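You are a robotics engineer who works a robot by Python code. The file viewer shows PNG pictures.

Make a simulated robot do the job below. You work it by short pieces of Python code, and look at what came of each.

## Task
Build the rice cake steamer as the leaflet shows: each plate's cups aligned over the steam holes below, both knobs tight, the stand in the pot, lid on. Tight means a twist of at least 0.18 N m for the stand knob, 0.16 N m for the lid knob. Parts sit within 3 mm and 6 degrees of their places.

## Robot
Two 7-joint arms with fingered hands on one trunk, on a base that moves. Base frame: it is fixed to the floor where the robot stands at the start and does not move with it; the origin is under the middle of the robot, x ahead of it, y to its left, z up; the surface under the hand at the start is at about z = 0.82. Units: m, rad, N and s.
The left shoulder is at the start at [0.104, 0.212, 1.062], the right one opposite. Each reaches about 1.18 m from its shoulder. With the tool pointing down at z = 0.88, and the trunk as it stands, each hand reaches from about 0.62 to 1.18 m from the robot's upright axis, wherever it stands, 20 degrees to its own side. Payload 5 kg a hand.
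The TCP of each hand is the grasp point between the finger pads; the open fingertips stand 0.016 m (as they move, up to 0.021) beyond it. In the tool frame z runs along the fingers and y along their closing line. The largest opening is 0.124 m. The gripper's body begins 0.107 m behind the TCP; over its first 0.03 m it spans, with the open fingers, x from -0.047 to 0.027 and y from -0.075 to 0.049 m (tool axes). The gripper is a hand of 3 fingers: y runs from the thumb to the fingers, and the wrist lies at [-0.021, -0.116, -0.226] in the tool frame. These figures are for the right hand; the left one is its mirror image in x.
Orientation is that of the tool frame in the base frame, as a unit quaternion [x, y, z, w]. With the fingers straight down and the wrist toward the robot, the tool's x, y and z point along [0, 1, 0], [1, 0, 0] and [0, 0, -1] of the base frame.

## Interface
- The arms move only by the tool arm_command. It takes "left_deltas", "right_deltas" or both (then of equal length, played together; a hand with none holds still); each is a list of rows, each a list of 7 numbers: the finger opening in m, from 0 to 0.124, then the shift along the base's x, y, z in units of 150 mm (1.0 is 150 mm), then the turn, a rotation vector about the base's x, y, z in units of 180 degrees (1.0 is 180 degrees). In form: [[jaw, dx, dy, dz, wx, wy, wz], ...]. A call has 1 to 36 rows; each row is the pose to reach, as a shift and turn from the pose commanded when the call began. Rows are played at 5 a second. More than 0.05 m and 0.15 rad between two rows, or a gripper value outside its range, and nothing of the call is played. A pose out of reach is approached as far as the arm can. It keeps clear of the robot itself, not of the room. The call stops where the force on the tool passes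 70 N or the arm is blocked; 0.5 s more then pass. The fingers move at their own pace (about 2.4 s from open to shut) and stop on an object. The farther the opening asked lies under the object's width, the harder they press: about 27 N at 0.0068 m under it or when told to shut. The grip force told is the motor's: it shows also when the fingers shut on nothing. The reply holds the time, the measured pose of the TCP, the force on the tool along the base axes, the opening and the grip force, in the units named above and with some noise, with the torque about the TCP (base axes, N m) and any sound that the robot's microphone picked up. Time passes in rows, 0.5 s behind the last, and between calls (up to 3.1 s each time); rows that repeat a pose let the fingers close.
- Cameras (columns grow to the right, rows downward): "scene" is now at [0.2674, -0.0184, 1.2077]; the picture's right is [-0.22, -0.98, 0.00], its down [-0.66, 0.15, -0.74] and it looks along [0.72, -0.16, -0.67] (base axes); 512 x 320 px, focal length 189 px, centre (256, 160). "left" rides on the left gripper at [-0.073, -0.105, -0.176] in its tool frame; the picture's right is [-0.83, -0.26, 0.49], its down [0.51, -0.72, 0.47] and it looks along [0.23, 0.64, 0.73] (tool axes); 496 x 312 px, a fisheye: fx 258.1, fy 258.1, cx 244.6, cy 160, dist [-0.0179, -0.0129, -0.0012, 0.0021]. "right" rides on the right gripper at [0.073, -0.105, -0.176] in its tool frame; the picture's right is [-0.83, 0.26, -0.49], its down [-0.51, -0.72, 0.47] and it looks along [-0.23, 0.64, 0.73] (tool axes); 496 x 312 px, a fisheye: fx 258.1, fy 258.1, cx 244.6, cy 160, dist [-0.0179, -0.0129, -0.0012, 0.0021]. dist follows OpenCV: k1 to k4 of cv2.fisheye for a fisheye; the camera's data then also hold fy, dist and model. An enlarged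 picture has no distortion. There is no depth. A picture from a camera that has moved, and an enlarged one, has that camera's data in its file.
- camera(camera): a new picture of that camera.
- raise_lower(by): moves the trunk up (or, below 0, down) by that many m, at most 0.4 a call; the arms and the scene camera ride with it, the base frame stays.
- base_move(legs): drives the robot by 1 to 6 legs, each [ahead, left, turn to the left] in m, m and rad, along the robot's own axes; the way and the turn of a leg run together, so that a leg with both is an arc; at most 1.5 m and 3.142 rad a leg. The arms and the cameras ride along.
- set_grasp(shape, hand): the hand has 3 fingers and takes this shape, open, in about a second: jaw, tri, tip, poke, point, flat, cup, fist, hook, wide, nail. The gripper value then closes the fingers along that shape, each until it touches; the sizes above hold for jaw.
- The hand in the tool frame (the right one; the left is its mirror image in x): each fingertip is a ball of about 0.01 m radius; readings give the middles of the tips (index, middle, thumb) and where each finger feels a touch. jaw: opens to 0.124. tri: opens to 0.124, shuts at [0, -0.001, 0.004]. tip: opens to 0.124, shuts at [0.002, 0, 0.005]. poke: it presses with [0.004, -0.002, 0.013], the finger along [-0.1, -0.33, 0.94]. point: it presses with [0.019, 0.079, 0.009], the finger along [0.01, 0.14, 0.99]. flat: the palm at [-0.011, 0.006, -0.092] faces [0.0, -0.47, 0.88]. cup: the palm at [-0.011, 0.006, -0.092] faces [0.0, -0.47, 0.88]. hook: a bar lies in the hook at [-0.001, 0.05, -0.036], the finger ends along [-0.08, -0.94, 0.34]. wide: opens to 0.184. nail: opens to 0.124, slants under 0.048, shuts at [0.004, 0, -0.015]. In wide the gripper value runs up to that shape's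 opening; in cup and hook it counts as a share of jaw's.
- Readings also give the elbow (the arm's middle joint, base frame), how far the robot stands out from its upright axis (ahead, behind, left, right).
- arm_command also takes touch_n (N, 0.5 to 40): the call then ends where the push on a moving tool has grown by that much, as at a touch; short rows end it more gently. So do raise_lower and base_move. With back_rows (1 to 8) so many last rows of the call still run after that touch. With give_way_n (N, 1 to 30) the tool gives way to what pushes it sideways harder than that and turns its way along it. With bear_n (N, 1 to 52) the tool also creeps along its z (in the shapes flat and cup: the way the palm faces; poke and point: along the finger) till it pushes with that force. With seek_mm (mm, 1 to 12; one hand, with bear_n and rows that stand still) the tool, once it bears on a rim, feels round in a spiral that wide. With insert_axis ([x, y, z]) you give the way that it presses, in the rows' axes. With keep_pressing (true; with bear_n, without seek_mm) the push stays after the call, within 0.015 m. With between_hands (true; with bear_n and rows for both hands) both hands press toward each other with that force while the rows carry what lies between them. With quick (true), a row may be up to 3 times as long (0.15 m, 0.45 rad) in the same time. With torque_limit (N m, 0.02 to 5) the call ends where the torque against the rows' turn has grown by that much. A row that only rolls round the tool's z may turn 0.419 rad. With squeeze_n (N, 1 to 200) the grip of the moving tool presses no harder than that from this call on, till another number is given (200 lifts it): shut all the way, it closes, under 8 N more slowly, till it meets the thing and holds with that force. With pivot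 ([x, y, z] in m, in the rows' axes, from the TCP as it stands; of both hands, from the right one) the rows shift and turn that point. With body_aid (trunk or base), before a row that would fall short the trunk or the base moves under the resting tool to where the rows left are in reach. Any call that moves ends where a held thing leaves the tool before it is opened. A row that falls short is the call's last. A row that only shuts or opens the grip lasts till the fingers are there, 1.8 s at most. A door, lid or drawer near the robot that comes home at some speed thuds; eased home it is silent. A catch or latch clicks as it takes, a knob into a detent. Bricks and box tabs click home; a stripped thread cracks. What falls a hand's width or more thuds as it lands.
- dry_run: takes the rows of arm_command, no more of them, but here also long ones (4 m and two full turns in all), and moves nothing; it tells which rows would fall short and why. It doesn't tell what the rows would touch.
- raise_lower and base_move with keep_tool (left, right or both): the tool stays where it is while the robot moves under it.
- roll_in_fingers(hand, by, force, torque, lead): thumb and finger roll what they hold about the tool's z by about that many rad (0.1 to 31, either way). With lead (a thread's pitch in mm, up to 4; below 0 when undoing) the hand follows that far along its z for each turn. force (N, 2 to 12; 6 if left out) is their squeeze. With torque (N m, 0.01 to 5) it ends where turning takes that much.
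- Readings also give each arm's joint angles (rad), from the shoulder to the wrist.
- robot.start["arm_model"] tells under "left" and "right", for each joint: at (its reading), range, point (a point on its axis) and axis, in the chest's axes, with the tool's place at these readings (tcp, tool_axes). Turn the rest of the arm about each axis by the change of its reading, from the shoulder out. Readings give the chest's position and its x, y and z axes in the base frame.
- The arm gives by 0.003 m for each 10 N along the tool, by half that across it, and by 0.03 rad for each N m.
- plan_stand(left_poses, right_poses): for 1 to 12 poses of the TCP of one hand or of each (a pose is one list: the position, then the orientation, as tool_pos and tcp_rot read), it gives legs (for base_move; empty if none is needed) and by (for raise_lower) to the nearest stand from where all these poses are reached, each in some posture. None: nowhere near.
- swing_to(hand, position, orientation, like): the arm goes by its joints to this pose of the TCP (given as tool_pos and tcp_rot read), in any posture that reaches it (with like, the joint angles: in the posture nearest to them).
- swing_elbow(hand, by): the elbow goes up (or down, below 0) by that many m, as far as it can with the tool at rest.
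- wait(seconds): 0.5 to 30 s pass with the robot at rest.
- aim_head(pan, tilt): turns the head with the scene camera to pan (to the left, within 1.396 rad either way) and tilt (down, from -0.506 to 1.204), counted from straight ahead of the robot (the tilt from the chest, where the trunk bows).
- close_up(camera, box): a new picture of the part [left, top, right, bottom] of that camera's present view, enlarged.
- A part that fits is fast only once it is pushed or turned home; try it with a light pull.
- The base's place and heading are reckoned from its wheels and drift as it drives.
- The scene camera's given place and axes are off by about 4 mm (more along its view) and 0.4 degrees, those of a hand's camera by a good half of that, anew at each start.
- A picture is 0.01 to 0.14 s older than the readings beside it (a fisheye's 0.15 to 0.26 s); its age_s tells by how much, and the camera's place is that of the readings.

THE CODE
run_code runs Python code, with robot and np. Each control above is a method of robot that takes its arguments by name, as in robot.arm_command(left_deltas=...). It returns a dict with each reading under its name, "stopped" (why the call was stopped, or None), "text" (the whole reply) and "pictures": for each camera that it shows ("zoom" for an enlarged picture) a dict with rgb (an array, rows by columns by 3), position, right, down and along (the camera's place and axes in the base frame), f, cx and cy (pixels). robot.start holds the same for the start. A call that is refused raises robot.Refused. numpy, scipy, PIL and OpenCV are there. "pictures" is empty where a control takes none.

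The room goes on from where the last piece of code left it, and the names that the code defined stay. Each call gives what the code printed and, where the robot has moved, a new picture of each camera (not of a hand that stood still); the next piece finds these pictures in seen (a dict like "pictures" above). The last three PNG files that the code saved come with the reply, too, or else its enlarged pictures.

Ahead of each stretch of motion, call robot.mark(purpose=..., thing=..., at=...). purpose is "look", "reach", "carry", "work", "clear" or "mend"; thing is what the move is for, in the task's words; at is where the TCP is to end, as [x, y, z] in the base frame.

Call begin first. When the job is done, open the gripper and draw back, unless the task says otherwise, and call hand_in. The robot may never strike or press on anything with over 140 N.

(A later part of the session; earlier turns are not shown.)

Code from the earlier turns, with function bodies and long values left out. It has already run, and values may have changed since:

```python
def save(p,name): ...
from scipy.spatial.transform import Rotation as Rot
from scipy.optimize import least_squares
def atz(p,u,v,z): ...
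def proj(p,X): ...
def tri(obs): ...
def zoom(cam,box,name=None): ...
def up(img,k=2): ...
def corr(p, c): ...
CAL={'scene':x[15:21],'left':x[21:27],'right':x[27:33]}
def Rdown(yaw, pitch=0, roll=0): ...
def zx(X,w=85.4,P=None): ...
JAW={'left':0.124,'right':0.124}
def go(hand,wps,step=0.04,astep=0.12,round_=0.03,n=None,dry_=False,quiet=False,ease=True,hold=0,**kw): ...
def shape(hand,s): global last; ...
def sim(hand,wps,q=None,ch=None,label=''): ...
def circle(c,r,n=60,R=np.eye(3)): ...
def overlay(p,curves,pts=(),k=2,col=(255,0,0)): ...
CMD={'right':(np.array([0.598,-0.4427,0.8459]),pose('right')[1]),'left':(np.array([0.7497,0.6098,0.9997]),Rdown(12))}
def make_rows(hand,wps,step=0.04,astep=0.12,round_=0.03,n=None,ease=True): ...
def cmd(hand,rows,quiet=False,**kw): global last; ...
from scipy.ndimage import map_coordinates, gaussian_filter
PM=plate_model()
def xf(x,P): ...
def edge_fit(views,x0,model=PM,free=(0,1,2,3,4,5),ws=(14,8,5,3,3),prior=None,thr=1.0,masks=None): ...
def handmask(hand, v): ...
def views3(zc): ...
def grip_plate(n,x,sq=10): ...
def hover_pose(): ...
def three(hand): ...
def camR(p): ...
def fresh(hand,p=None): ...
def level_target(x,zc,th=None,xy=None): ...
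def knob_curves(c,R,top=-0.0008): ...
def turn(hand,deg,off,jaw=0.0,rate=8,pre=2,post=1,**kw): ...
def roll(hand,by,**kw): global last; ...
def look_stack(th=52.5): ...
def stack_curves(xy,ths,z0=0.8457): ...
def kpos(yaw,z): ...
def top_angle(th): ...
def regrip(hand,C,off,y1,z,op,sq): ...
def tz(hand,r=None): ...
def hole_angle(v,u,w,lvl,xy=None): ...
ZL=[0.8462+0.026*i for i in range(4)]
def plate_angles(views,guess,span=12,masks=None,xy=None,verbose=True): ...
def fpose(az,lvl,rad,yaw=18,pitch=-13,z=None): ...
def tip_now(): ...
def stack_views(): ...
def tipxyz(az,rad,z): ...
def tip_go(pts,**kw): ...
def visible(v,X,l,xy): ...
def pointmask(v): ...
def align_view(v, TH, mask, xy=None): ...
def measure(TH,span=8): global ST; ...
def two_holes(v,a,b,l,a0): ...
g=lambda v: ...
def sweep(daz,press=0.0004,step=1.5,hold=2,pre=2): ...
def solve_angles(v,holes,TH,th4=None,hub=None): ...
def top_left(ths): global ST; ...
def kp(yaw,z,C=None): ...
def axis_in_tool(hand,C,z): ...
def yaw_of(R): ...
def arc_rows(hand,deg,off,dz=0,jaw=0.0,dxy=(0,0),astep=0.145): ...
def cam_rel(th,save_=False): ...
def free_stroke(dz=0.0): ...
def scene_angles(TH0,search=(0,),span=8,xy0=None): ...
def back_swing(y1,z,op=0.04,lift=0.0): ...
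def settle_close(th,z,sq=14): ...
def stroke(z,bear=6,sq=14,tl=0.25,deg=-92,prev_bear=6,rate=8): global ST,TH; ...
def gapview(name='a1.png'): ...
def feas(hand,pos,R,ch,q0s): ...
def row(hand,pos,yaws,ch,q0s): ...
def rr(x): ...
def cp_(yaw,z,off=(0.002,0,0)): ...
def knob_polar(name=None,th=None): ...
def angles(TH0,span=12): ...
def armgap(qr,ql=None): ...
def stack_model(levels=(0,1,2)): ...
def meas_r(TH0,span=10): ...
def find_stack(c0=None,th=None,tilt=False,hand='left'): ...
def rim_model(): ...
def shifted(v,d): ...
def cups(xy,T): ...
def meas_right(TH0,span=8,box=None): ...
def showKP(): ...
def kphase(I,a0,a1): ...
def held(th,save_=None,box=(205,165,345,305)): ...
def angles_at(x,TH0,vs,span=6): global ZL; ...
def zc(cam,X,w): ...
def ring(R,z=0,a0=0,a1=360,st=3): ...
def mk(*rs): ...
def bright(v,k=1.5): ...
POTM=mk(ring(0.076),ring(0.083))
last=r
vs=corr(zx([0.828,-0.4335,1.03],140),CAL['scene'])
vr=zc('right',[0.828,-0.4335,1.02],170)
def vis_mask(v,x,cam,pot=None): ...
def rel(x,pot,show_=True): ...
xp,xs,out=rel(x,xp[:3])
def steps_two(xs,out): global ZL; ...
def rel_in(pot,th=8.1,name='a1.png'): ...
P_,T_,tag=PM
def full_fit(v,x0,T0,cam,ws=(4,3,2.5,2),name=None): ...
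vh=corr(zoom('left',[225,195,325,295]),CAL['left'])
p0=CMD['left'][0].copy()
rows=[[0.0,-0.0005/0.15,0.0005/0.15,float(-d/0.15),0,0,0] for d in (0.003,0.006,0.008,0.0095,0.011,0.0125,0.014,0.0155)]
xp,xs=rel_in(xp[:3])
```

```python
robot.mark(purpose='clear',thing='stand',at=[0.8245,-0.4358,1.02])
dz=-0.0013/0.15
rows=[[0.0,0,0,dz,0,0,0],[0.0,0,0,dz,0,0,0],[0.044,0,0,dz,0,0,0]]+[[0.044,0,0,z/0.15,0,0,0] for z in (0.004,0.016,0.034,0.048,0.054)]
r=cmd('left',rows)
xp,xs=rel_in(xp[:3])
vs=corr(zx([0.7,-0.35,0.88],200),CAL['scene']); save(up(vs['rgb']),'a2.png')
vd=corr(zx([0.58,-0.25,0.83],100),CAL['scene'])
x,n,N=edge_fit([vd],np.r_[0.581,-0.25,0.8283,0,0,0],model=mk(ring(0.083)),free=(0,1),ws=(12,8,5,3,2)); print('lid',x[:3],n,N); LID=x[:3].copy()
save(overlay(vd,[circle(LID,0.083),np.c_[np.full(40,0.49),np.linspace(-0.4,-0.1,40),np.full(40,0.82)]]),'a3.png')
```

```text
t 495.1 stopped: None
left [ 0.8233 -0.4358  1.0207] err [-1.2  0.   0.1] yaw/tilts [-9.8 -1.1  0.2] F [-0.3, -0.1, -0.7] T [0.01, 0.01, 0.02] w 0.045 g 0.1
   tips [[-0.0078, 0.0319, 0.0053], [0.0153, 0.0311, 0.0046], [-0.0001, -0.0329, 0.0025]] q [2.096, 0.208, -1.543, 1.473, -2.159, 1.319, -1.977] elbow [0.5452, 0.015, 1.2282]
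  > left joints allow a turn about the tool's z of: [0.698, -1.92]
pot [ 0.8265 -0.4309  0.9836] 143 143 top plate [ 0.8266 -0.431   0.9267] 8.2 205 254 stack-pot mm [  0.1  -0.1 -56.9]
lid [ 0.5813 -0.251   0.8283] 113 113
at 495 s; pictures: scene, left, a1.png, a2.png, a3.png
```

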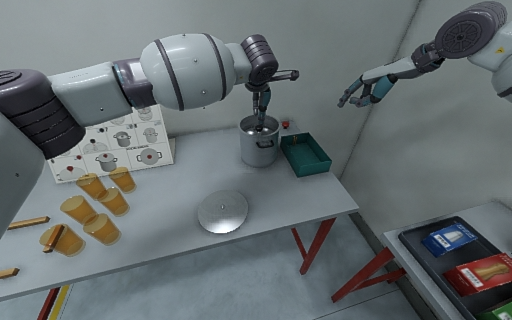

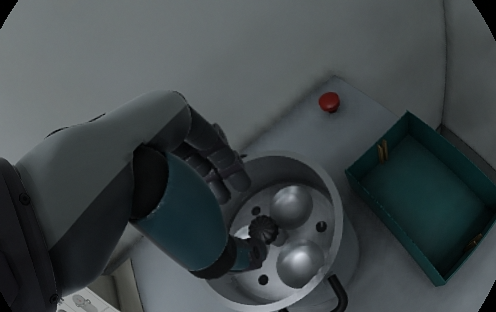

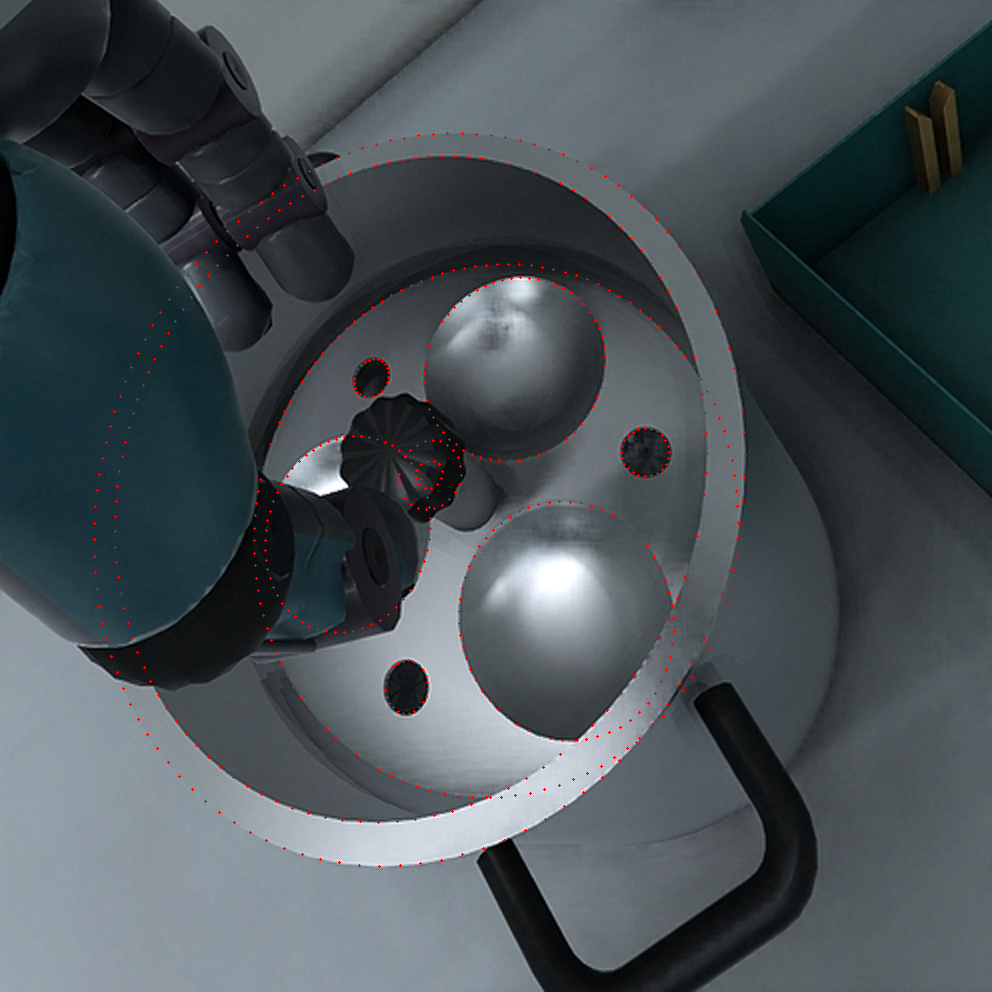

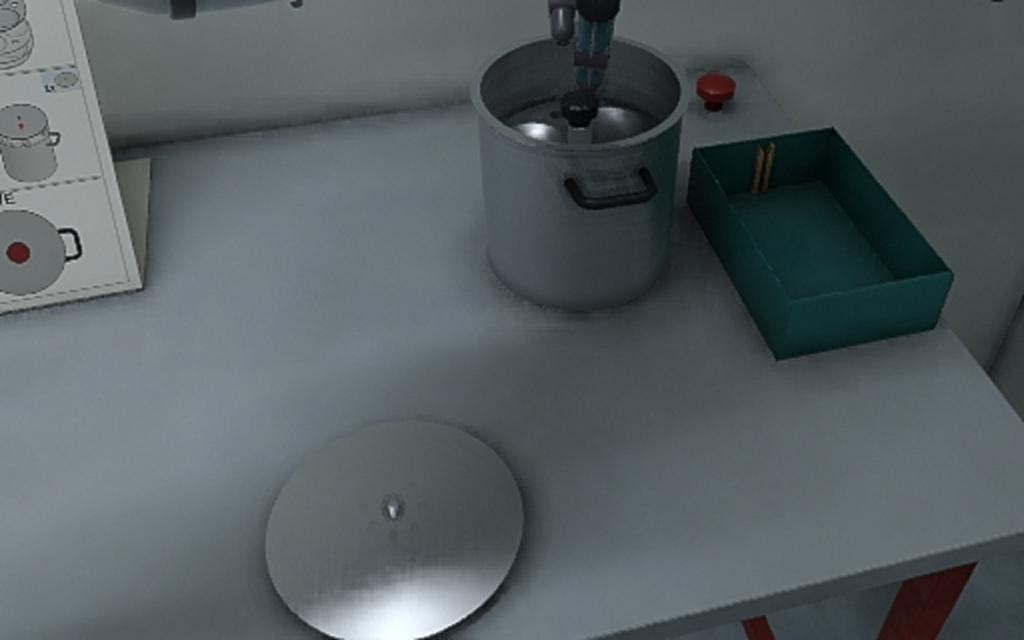

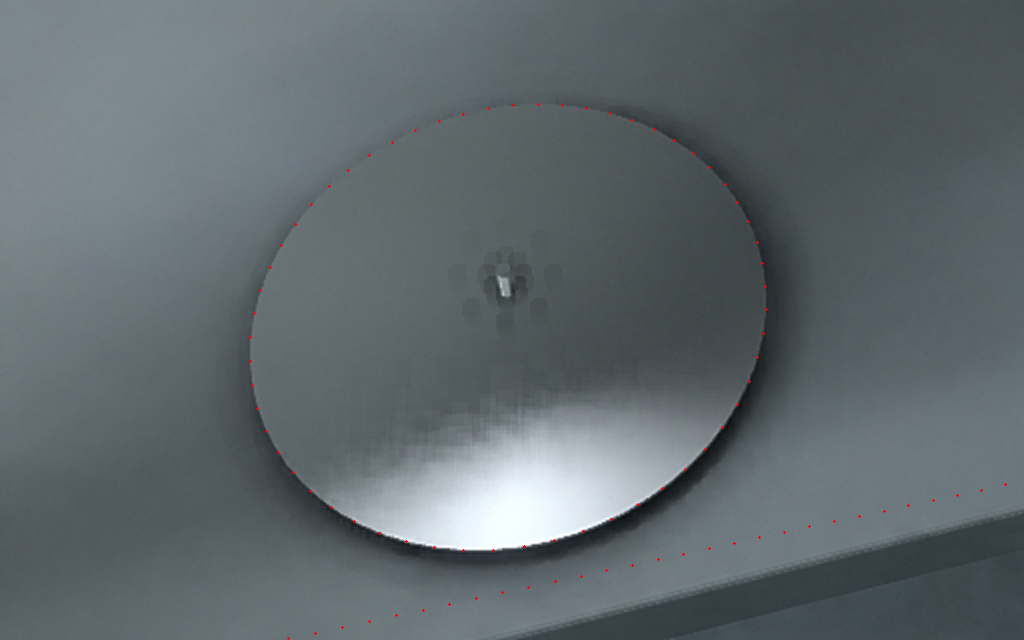

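```python
POT=np.array([0.8265,-0.4309]); POT3=np.array([0.8265,-0.4309,0.9836])
z=zx([0.92,0.14,0.96],150); save(up(z['rgb']),'a1.png')
for yaw in (-15,-30,-45):
    print(yaw); W=[(np.array([0.80,-0.41,1.05]),Rdown(-12)),(np.r_[LID[:2]+[0.03,-0.03],0.98],Rdown(yaw)),(np.r_[LID[:2],0.82],Rdown(yaw)),(np.r_[LID[:2]+[0.03,-0.03],1.0],Rdown(yaw)),(np.r_[POT,1.0],Rdown(yaw)),(np.r_[POT,0.975],Rdown(yaw))]
    sim('left',W)
    rows=make_rows('left',W[:3],step=0.04); print(robot.dry_run(left_deltas=rows)['text'])
```

```text
-15
 [ 0.8  -0.41  1.05] err 0.0000 dq 0.05 margin 0.65 j1 elbow [0.54 0.05 1.24] q [ 2.12  0.28 -1.51  1.57 -2.1   1.35 -2.01] {}
 [ 0.611 -0.281  0.98 ] err 0.0000 dq 0.09 margin 0.29 j3 elbow [0.47 0.21 1.21] q [ 2.05  0.65 -1.57  2.22 -2.23  1.42 -1.77] {}
 [ 0.581 -0.251  0.82 ] err 0.0000 dq 0.06 margin 0.26 j3 elbow [0.44 0.24 1.12] q [ 1.83  0.71 -1.74  2.24 -2.57  1.31 -1.69] {'table': 0.035}
 [ 0.611 -0.281  1.   ] err 0.0000 dq 0.06 margin 0.26 j3 elbow [0.47 0.21 1.22] q [ 2.08  0.65 -1.55  2.22 -2.19  1.43 -1.78] {}
 [ 0.826 -0.431  1.   ] err 0.0000 dq 0.10 margin 0.36 j3 elbow [0.54 0.03 1.22] q [ 2.07  0.23 -1.55  1.47 -2.13  1.25 -2.08] {'pot': 0.052}
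 [ 0.826 -0.431  0.975] err 0.0000 dq 0.03 margin 0.63 j1 elbow [0.54 0.03 1.2 ] q [ 2.04  0.23 -1.56  1.47 -2.16  1.23 -2.06] {'pot': 0.027}
every row is in reach
left fingertips at the last pose, as now bent (base frame): [[0.61, -0.266, 0.814], [0.615, -0.244, 0.815], [0.55, -0.242, 0.816]]
-30
 [ 0.8  -0.41  1.05] err 0.0000 dq 0.05 margin 0.65 j1 elbow [0.54 0.05 1.24] q [ 2.12  0.28 -1.51  1.57 -2.1   1.35 -2.01] {}
 [ 0.611 -0.281  0.98 ] err 0.0000 dq 0.09 margin 0.31 j3 elbow [0.46 0.23 1.2 ] q [ 2.03  0.7  -1.55  2.21 -2.16  1.24 -2.07] {}
 [ 0.581 -0.251  0.82 ] err 0.0000 dq 0.06 margin 0.28 j3 elbow [0.42 0.26 1.11] q [ 1.8   0.77 -1.7   2.22 -2.51  1.12 -2.  ] {'table': 0.035}
 [ 0.611 -0.281  1.   ] err 0.0000 dq 0.06 margin 0.28 j3 elbow [0.46 0.23 1.21] q [ 2.06  0.7  -1.54  2.21 -2.12  1.25 -2.07] {}
 [ 0.826 -0.431  1.   ] err 0.0000 dq 0.10 margin 0.38 j3 elbow [0.54 0.04 1.21] q [ 2.06  0.27 -1.53  1.45 -2.02  1.11 -2.38] {'pot': 0.052}
 [ 0.826 -0.431  0.975] err 0.0000 dq 0.03 margin 0.64 j6 elbow [0.54 0.04 1.2 ] q [ 2.03  0.27 -1.55  1.45 -2.05  1.08 -2.37] {'pot': 0.027}
every row is in reach
left fingertips at the last pose, as now bent (base frame): [[0.605, -0.273, 0.814], [0.616, -0.253, 0.815], [0.553, -0.234, 0.816]]
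-45
 [ 0.8  -0.41  1.05] err 0.0000 dq 0.05 margin 0.65 j1 elbow [0.54 0.05 1.24] q [ 2.12  0.28 -1.51  1.57 -2.1   1.35 -2.01] {}
 [ 0.611 -0.281  0.98 ] err 0.0000 dq 0.09 margin 0.35 j3 elbow [0.45 0.25 1.2 ] q [ 2.02  0.74 -1.54  2.17 -2.03  1.09 -2.4 ] {}
 [ 0.581 -0.251  0.82 ] err 0.0000 dq 0.06 margin 0.32 j3 elbow [0.41 0.27 1.11] q [ 1.79  0.8  -1.66  2.18 -2.36  0.95 -2.34] {'table': 0.035}
 [ 0.611 -0.281  1.   ] err 0.0000 dq 0.05 margin 0.32 j3 elbow [0.45 0.25 1.21] q [ 2.05  0.74 -1.52  2.17 -1.99  1.1  -2.4 ] {}
 [ 0.826 -0.431  1.   ] err 0.0000 dq 0.10 margin 0.27 j6 elbow [0.54 0.05 1.21] q [ 2.05  0.28 -1.51  1.41 -1.84  1.01 -2.73] {'pot': 0.052}
 [ 0.826 -0.431  0.975] err 0.0000 dq 0.03 margin 0.28 j6 elbow [0.54 0.05 1.19] q [ 2.02  0.28 -1.53  1.41 -1.87  0.99 -2.73] {'pot': 0.027}
every row is in reach
left fingertips at the last pose, as now bent (base frame): [[0.599, -0.279, 0.814], [0.614, -0.262, 0.815], [0.558, -0.227, 0.816]]
at 495 s; pictures: scene, a1.png
```

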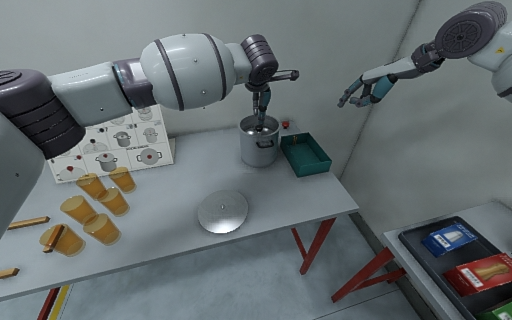

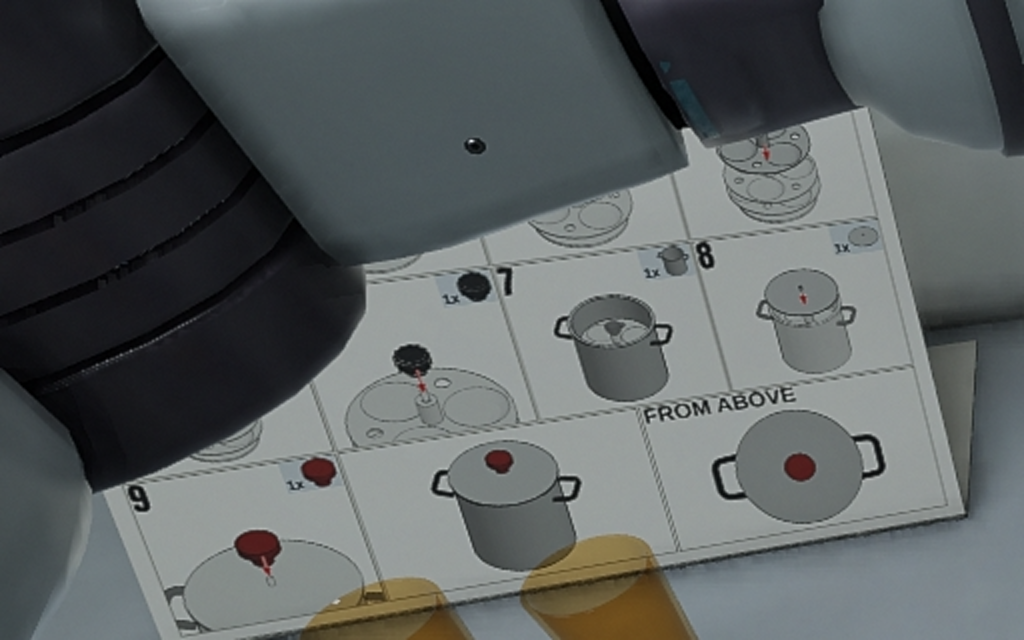

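```python
YL=-30
W=[(np.array([0.80,-0.41,1.045]),Rdown(-13),0.06),(np.r_[LID[:2]+[0.05,-0.04],1.0],Rdown(-27),0.124),(np.r_[LID[:2],0.865]-Rdown(YL)@[0.002,0,0],Rdown(YL),0.124)]
robot.mark(purpose='reach',thing='lid',at=[float(LID[0]),float(LID[1]),0.82])
r=go('left',W,step=0.04,round_=0.04,quiet=True)
shape('left','wide')
LIDM=mk(ring(0.083,st=2))
def lid_rel(x0,free=(0,1,2),name='a1.png',ws=(14,8,5,3,2)):
    pl,Rl=fresh('left'); v=corr(zoom('left',[150,70,392,312]),CAL['left'])
    x,n,N=edge_fit([v],x0,model=LIDM,free=free,ws=ws,masks=[handmask('left',v)])
    print('lid',x[:3],'tilt',np.round(np.degrees(x[3:5]),2),n,N,'in tool mm',np.round(Rl.T@(x[:3]-pl)*1000,1))
    tp=pl+np.array(last['left_fingertips'])@Rl.T; print('tips r',np.round(np.linalg.norm(tp[:,:2]-x[:2],axis=1)*1000,1),'z over rim',np.round((tp[:,2]-x[2])*1000,1))
    save(overlay(bright(v,1.2),[xf(x,LIDM[0])],tp),name); return x
xl=lid_rel(np.r_[LID,0,0,0])
vs=corr(zx([*LID[:2],0.86],150),CAL['scene']); save(up(vs['rgb']),'a2.png')
vr=zc('right',[*LID[:2],0.86],100); save(up(vr['rgb']),'a3.png')
```

```text
t 499.5 stopped: None
left [ 0.5796 -0.2531  0.8631] err [-0.7 -0.4 -1.9] yaw/tilts [-30.   -0.1   0.1] F [-0.1, -0.2, 0.4] T [0.02, 0.0, -0.02] w 0.1826 g 0.1
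   tips [[-0.0092, 0.1006, -0.0184], [0.0158, 0.0982, -0.0171], [0.0, -0.1026, -0.0192]] q [1.855, 0.773, -1.656, 2.26, -2.423, 1.164, -2.011] elbow [0.429, 0.2601, 1.1352]
lid [ 0.5817 -0.251   0.8269] tilt [0. 0.] 97 102 in tool mm [ 1.7  1.6 36.5]
tips r [ 99.5  97.5 104.3] z over rim [55.  53.8 55.5]
at 499 s; pictures: scene, left, a1.png, a2.png, a3.png
```

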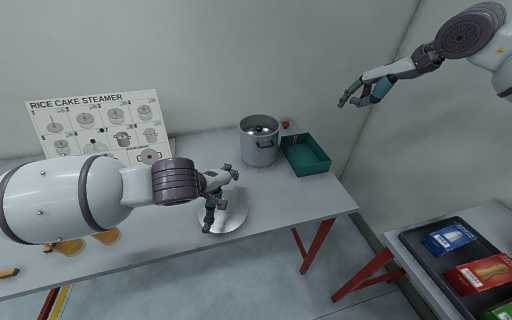

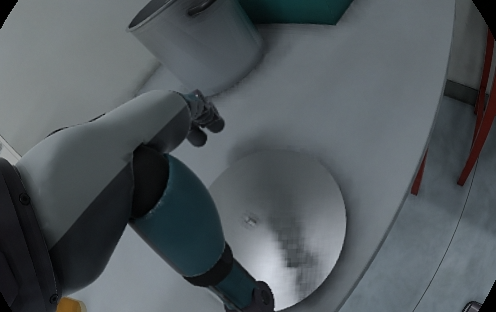

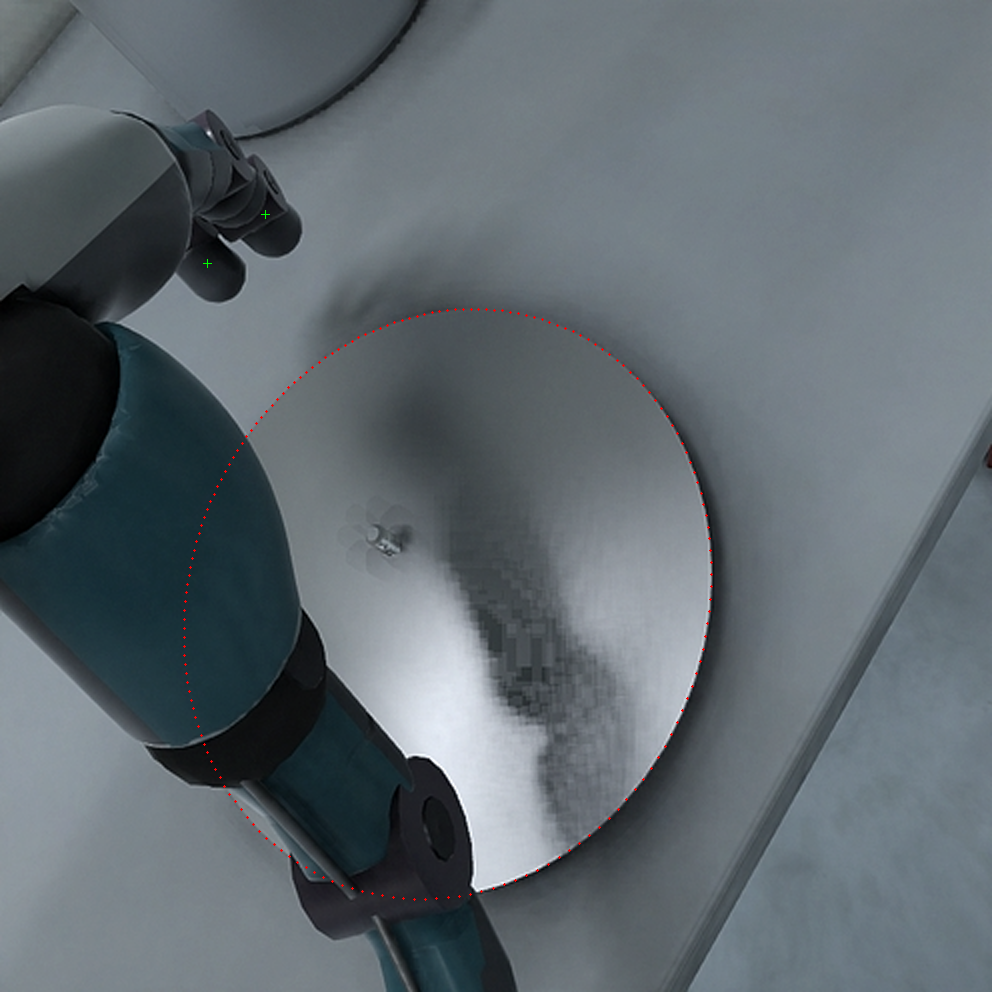

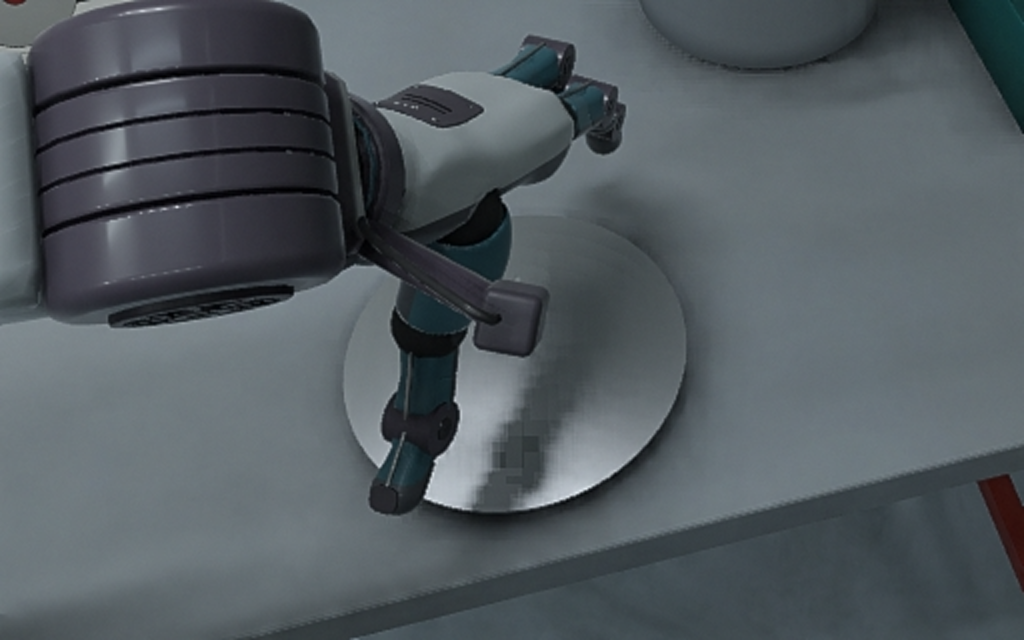

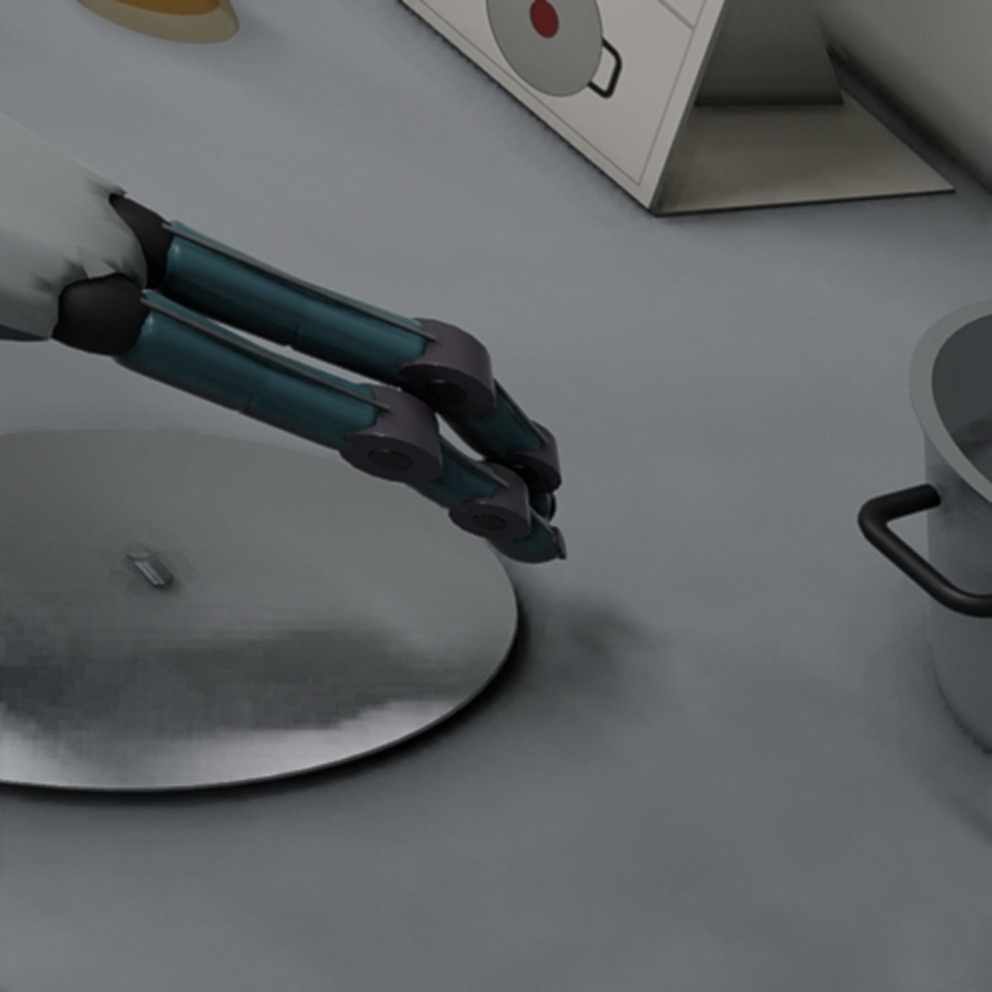

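```python
pl,Rl=fresh('left'); v=corr(zoom('left',[150,70,392,312]),CAL['left'])
def tl(X): return np.round(Rl.T@(X-pl)*1000,1)
J=tri([(v,437/2,828/2),(vs,445/2,428/2)]); print('thumb last joint cap',tl(J[0]),J[1])
J=tri([(v,271/2,185/2),(vr,487/2,522/2)]); print('index last joint cap',tl(J[0]),J[1])
J=tri([(v,227/2,143/2),(vr,390/2,458/2)]); print('index mid joint cap',tl(J[0]),J[1])
print(last['left_fingertips'])
v3=zc('right',pl+Rl@[0,-0.09,-0.03],70); save(up(bright(v3)['rgb']),'a1.png')
v4=corr(zx(pl+Rl@[0,-0.09,-0.03],60),CAL['scene']); save(up(bright(v4)['rgb']),'a2.png')
v5=zc('right',pl+Rl@[0,0.095,-0.03],36); save(up(bright(v5)['rgb']),'a3.png')
```

```text
thumb last joint cap [ -9.8 -76.7 -26.7] [0.001 0.001]
index last joint cap [-19.9  92.1 -32.4] [0.0003 0.0003]
index mid joint cap [-23.  78. -61.] [0.0003 0.0003]
[[-0.0092, 0.1006, -0.0184], [0.0158, 0.0982, -0.0171], [0.0, -0.1026, -0.0192]]
at 499 s; pictures: a1.png, a2.png, a3.png
```

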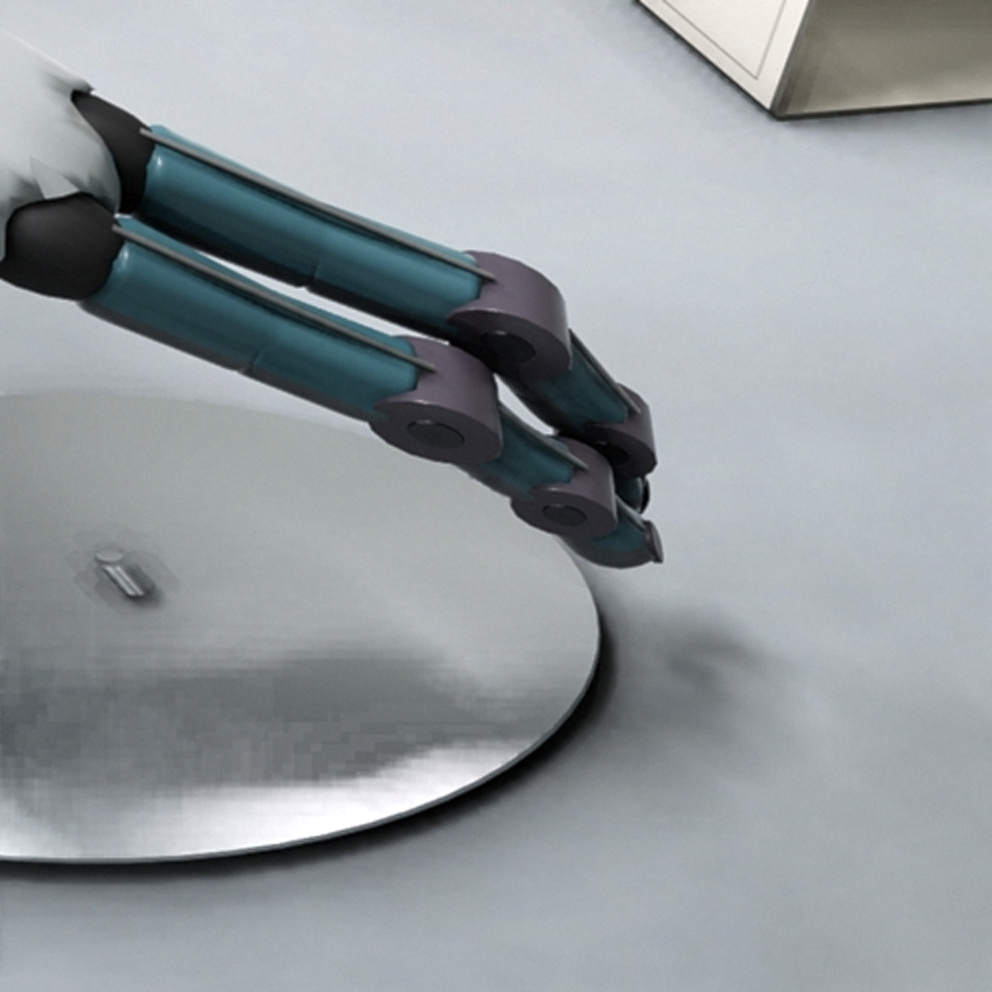

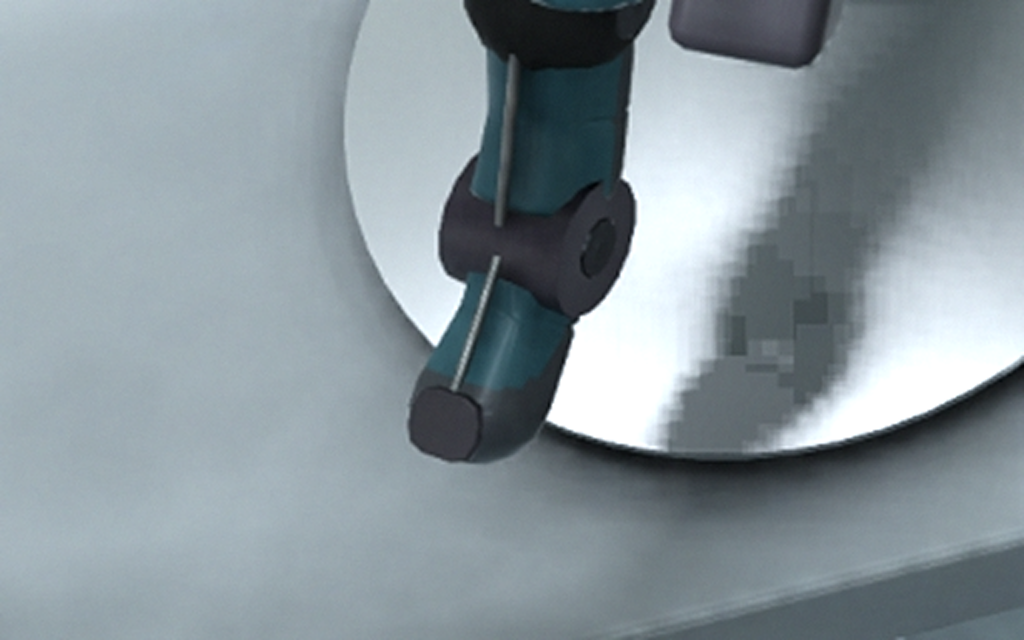

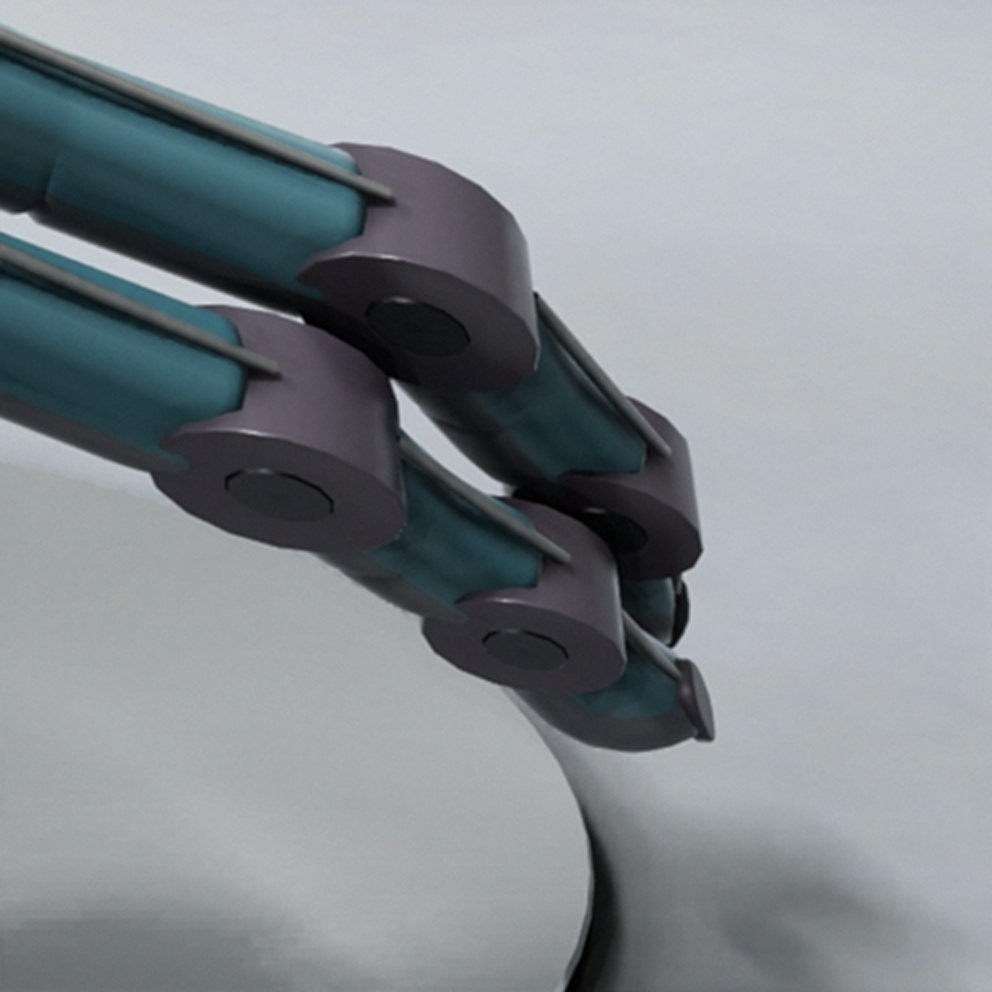

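```python
shape('left','nail')
p,R=fresh('left'); CMD['left']=(p,Rdown(YL))
tgt=np.r_[0.5816,-0.2510,0.862]-Rdown(YL)@[-0.004,0,0]
r=go('left',[(tgt,None,0.018)],n=3,hold=1)
pl,Rl=fresh('left')
v3=zc('right',pl+Rl@[0,0,-0.005],44); save(up(bright(v3)['rgb']),'a1.png')
v4=corr(zx(pl+Rl@[0,0,-0.005],50),CAL['scene']); save(up(bright(v4)['rgb']),'a2.png')
v5=zc('left',pl+Rl@[0,0,0.0],90); save(up(bright(v5)['rgb']),'a3.png')
```

```text
t 500.4 stopped: None
left [ 0.5795 -0.2531  0.8631] err [-0.8 -0.4 -1.9] yaw/tilts [-30.   -0.1   0.1] F [0.6, 0.1, -0.1] T [0.0, 0.01, -0.01] w 0.1128 g 0.0
   tips [[-0.0001, 0.0713, 0.002], [0.0131, -0.002, -0.0528], [-0.0013, -0.0738, 0.0014]] q [1.855, 0.773, -1.656, 2.26, -2.423, 1.164, -2.011] elbow [0.429, 0.2601, 1.1352]
t 501.9 stopped: None
left [ 0.5846 -0.2489  0.8631] err [ 1.  -1.4  1.1] yaw/tilts [-30.   -0.1   0.1] F [0.4, 0.4, 0.6] T [0.05, -0.01, 0.0] w 0.0641 g 0.0
   tips [[-0.0026, 0.0368, -0.0078], [0.0131, -0.0053, -0.0556], [-0.0008, -0.0448, 0.0011]] q [1.855, 0.782, -1.656, 2.253, -2.419, 1.152, -2.023] elbow [0.4255, 0.26, 1.1337]
  > left joints allow a turn about the tool's z of: [0.698, -5.411]
at 503 s; pictures: scene, left, a1.png, a2.png, a3.png
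```

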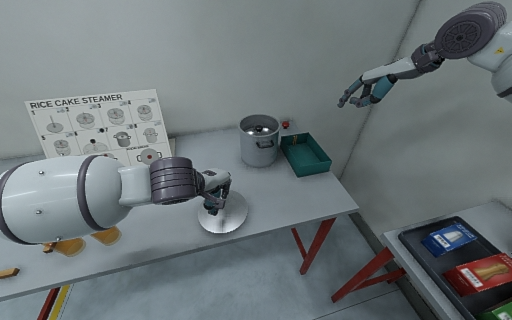

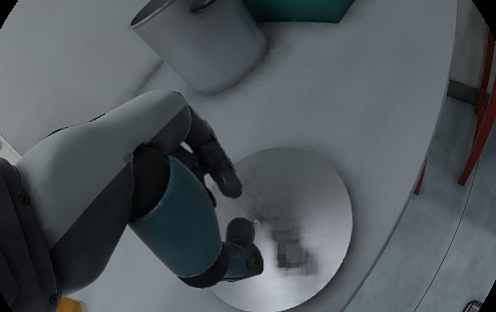

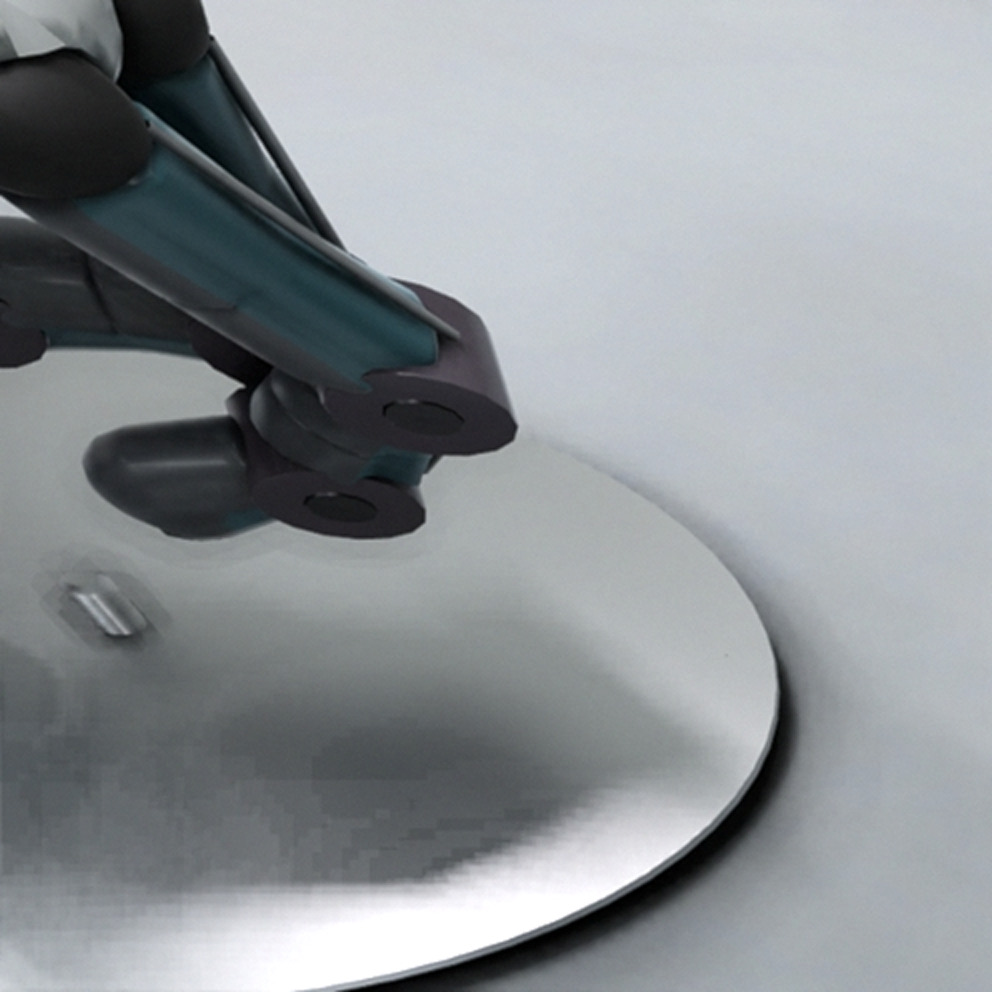

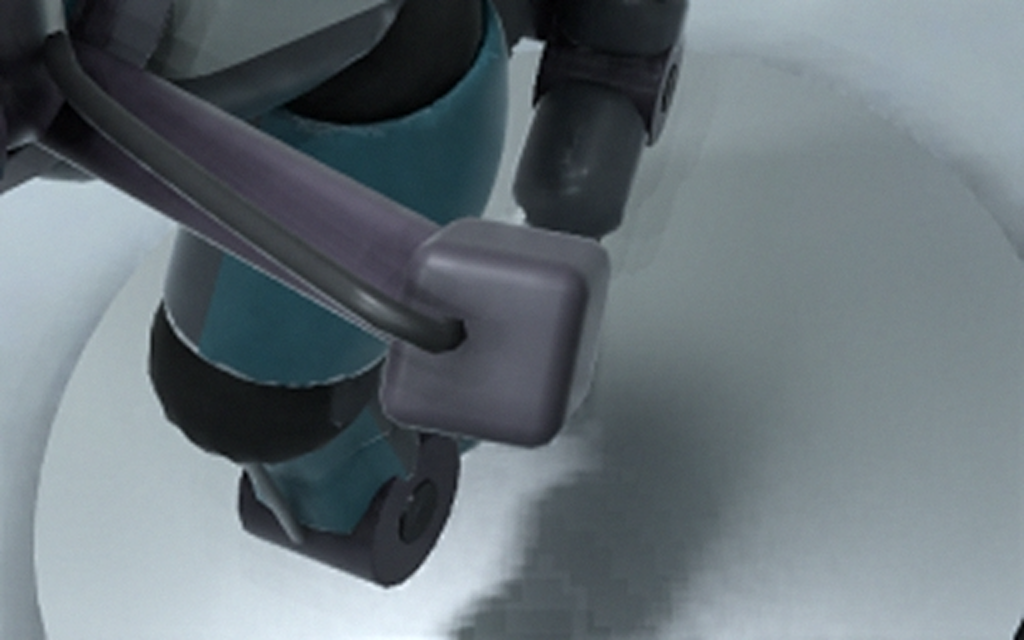

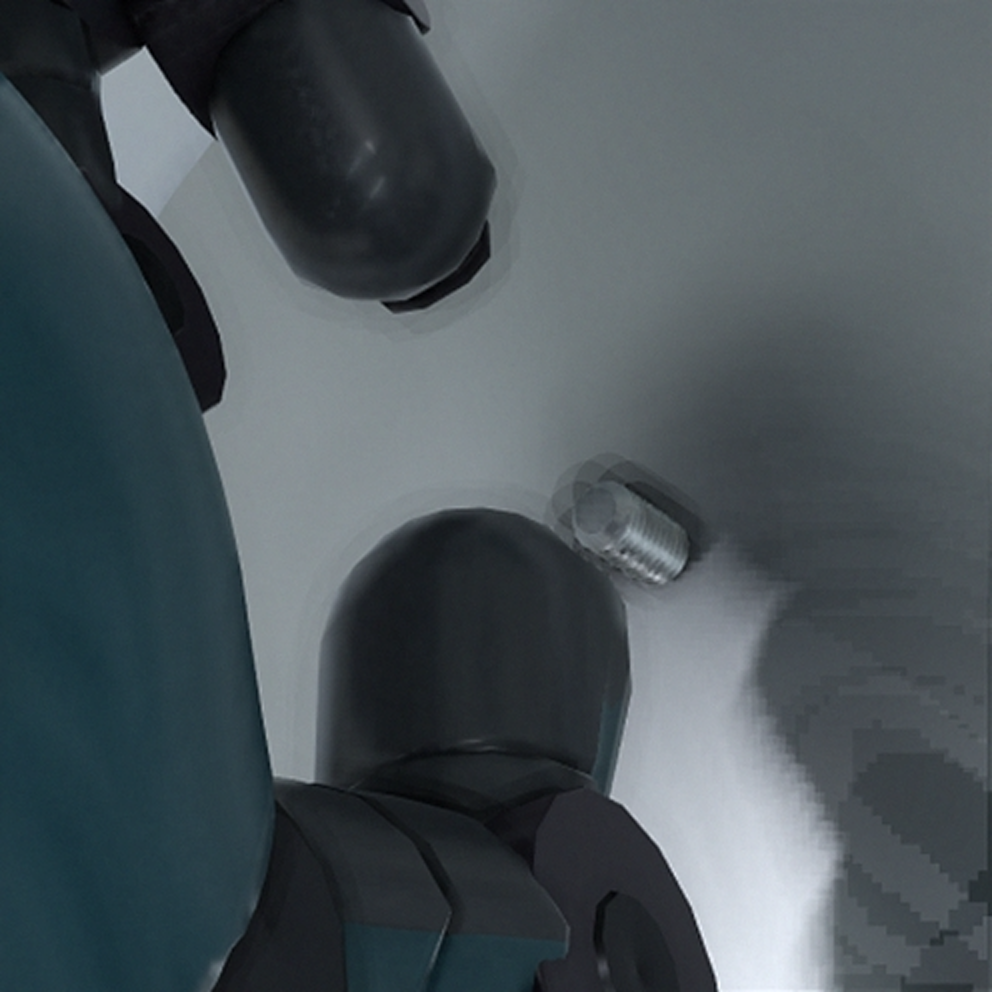

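```python
d=robot.dry_run(left_deltas=[[0.018,0,0,0,0,0,0]]); print(d['text'])
print('stud top',tl(tri([(v5,601/2,512/2),(v3,80/2,597/2)])[0]),'base',tl(tri([(v5,662/2,560/2),(v3,127/2,624/2)])[0]))
print('stud top by z',tl(atz(v5,601/2,512/2,0.8485)))
print('index end',tl(tri([(v5,432/2,250/2),(v3,87/2,465/2)])[0]))
import re
tp=np.array(eval(re.search(r'\[\[.*\]\]',d['text']).group(0))); print([tl(t) for t in tp])
def sph(v,c,r=0.0105):
    d=c-np.array(v['position']); d/=np.linalg.norm(d); a=np.cross(d,[0,0,1]); a/=np.linalg.norm(a); b=np.cross(d,a); A=np.linspace(0,2*np.pi,60)
    return c+r*(np.cos(A)[:,None]*a+np.sin(A)[:,None]*b)
save(overlay(bright(v5),[sph(v5,tp[0]),sph(v5,tp[2])],tp),'a1.png'); save(overlay(bright(v3),[sph(v3,tp[0]),sph(v3,tp[2])],tp),'a2.png')
```

```text
every row is in reach
left fingertips at the last pose, as now bent (base frame): [[0.595, -0.261, 0.878], [0.587, -0.234, 0.92], [0.564, -0.239, 0.879]]
stud top [-6.  -1.2 15.2] base [-4.2 -0.8 26.3]
stud top by z [-4.1  0.1 14.8]
index end [ -8.   10.7 -15.9]
[array([ -5.8,  16.5, -14.7]), array([ 13.7,  -3.9, -56.6]), array([ -2.3, -21.4, -15.7])]
at 503 s; pictures: scene, a1.png, a2.png
```

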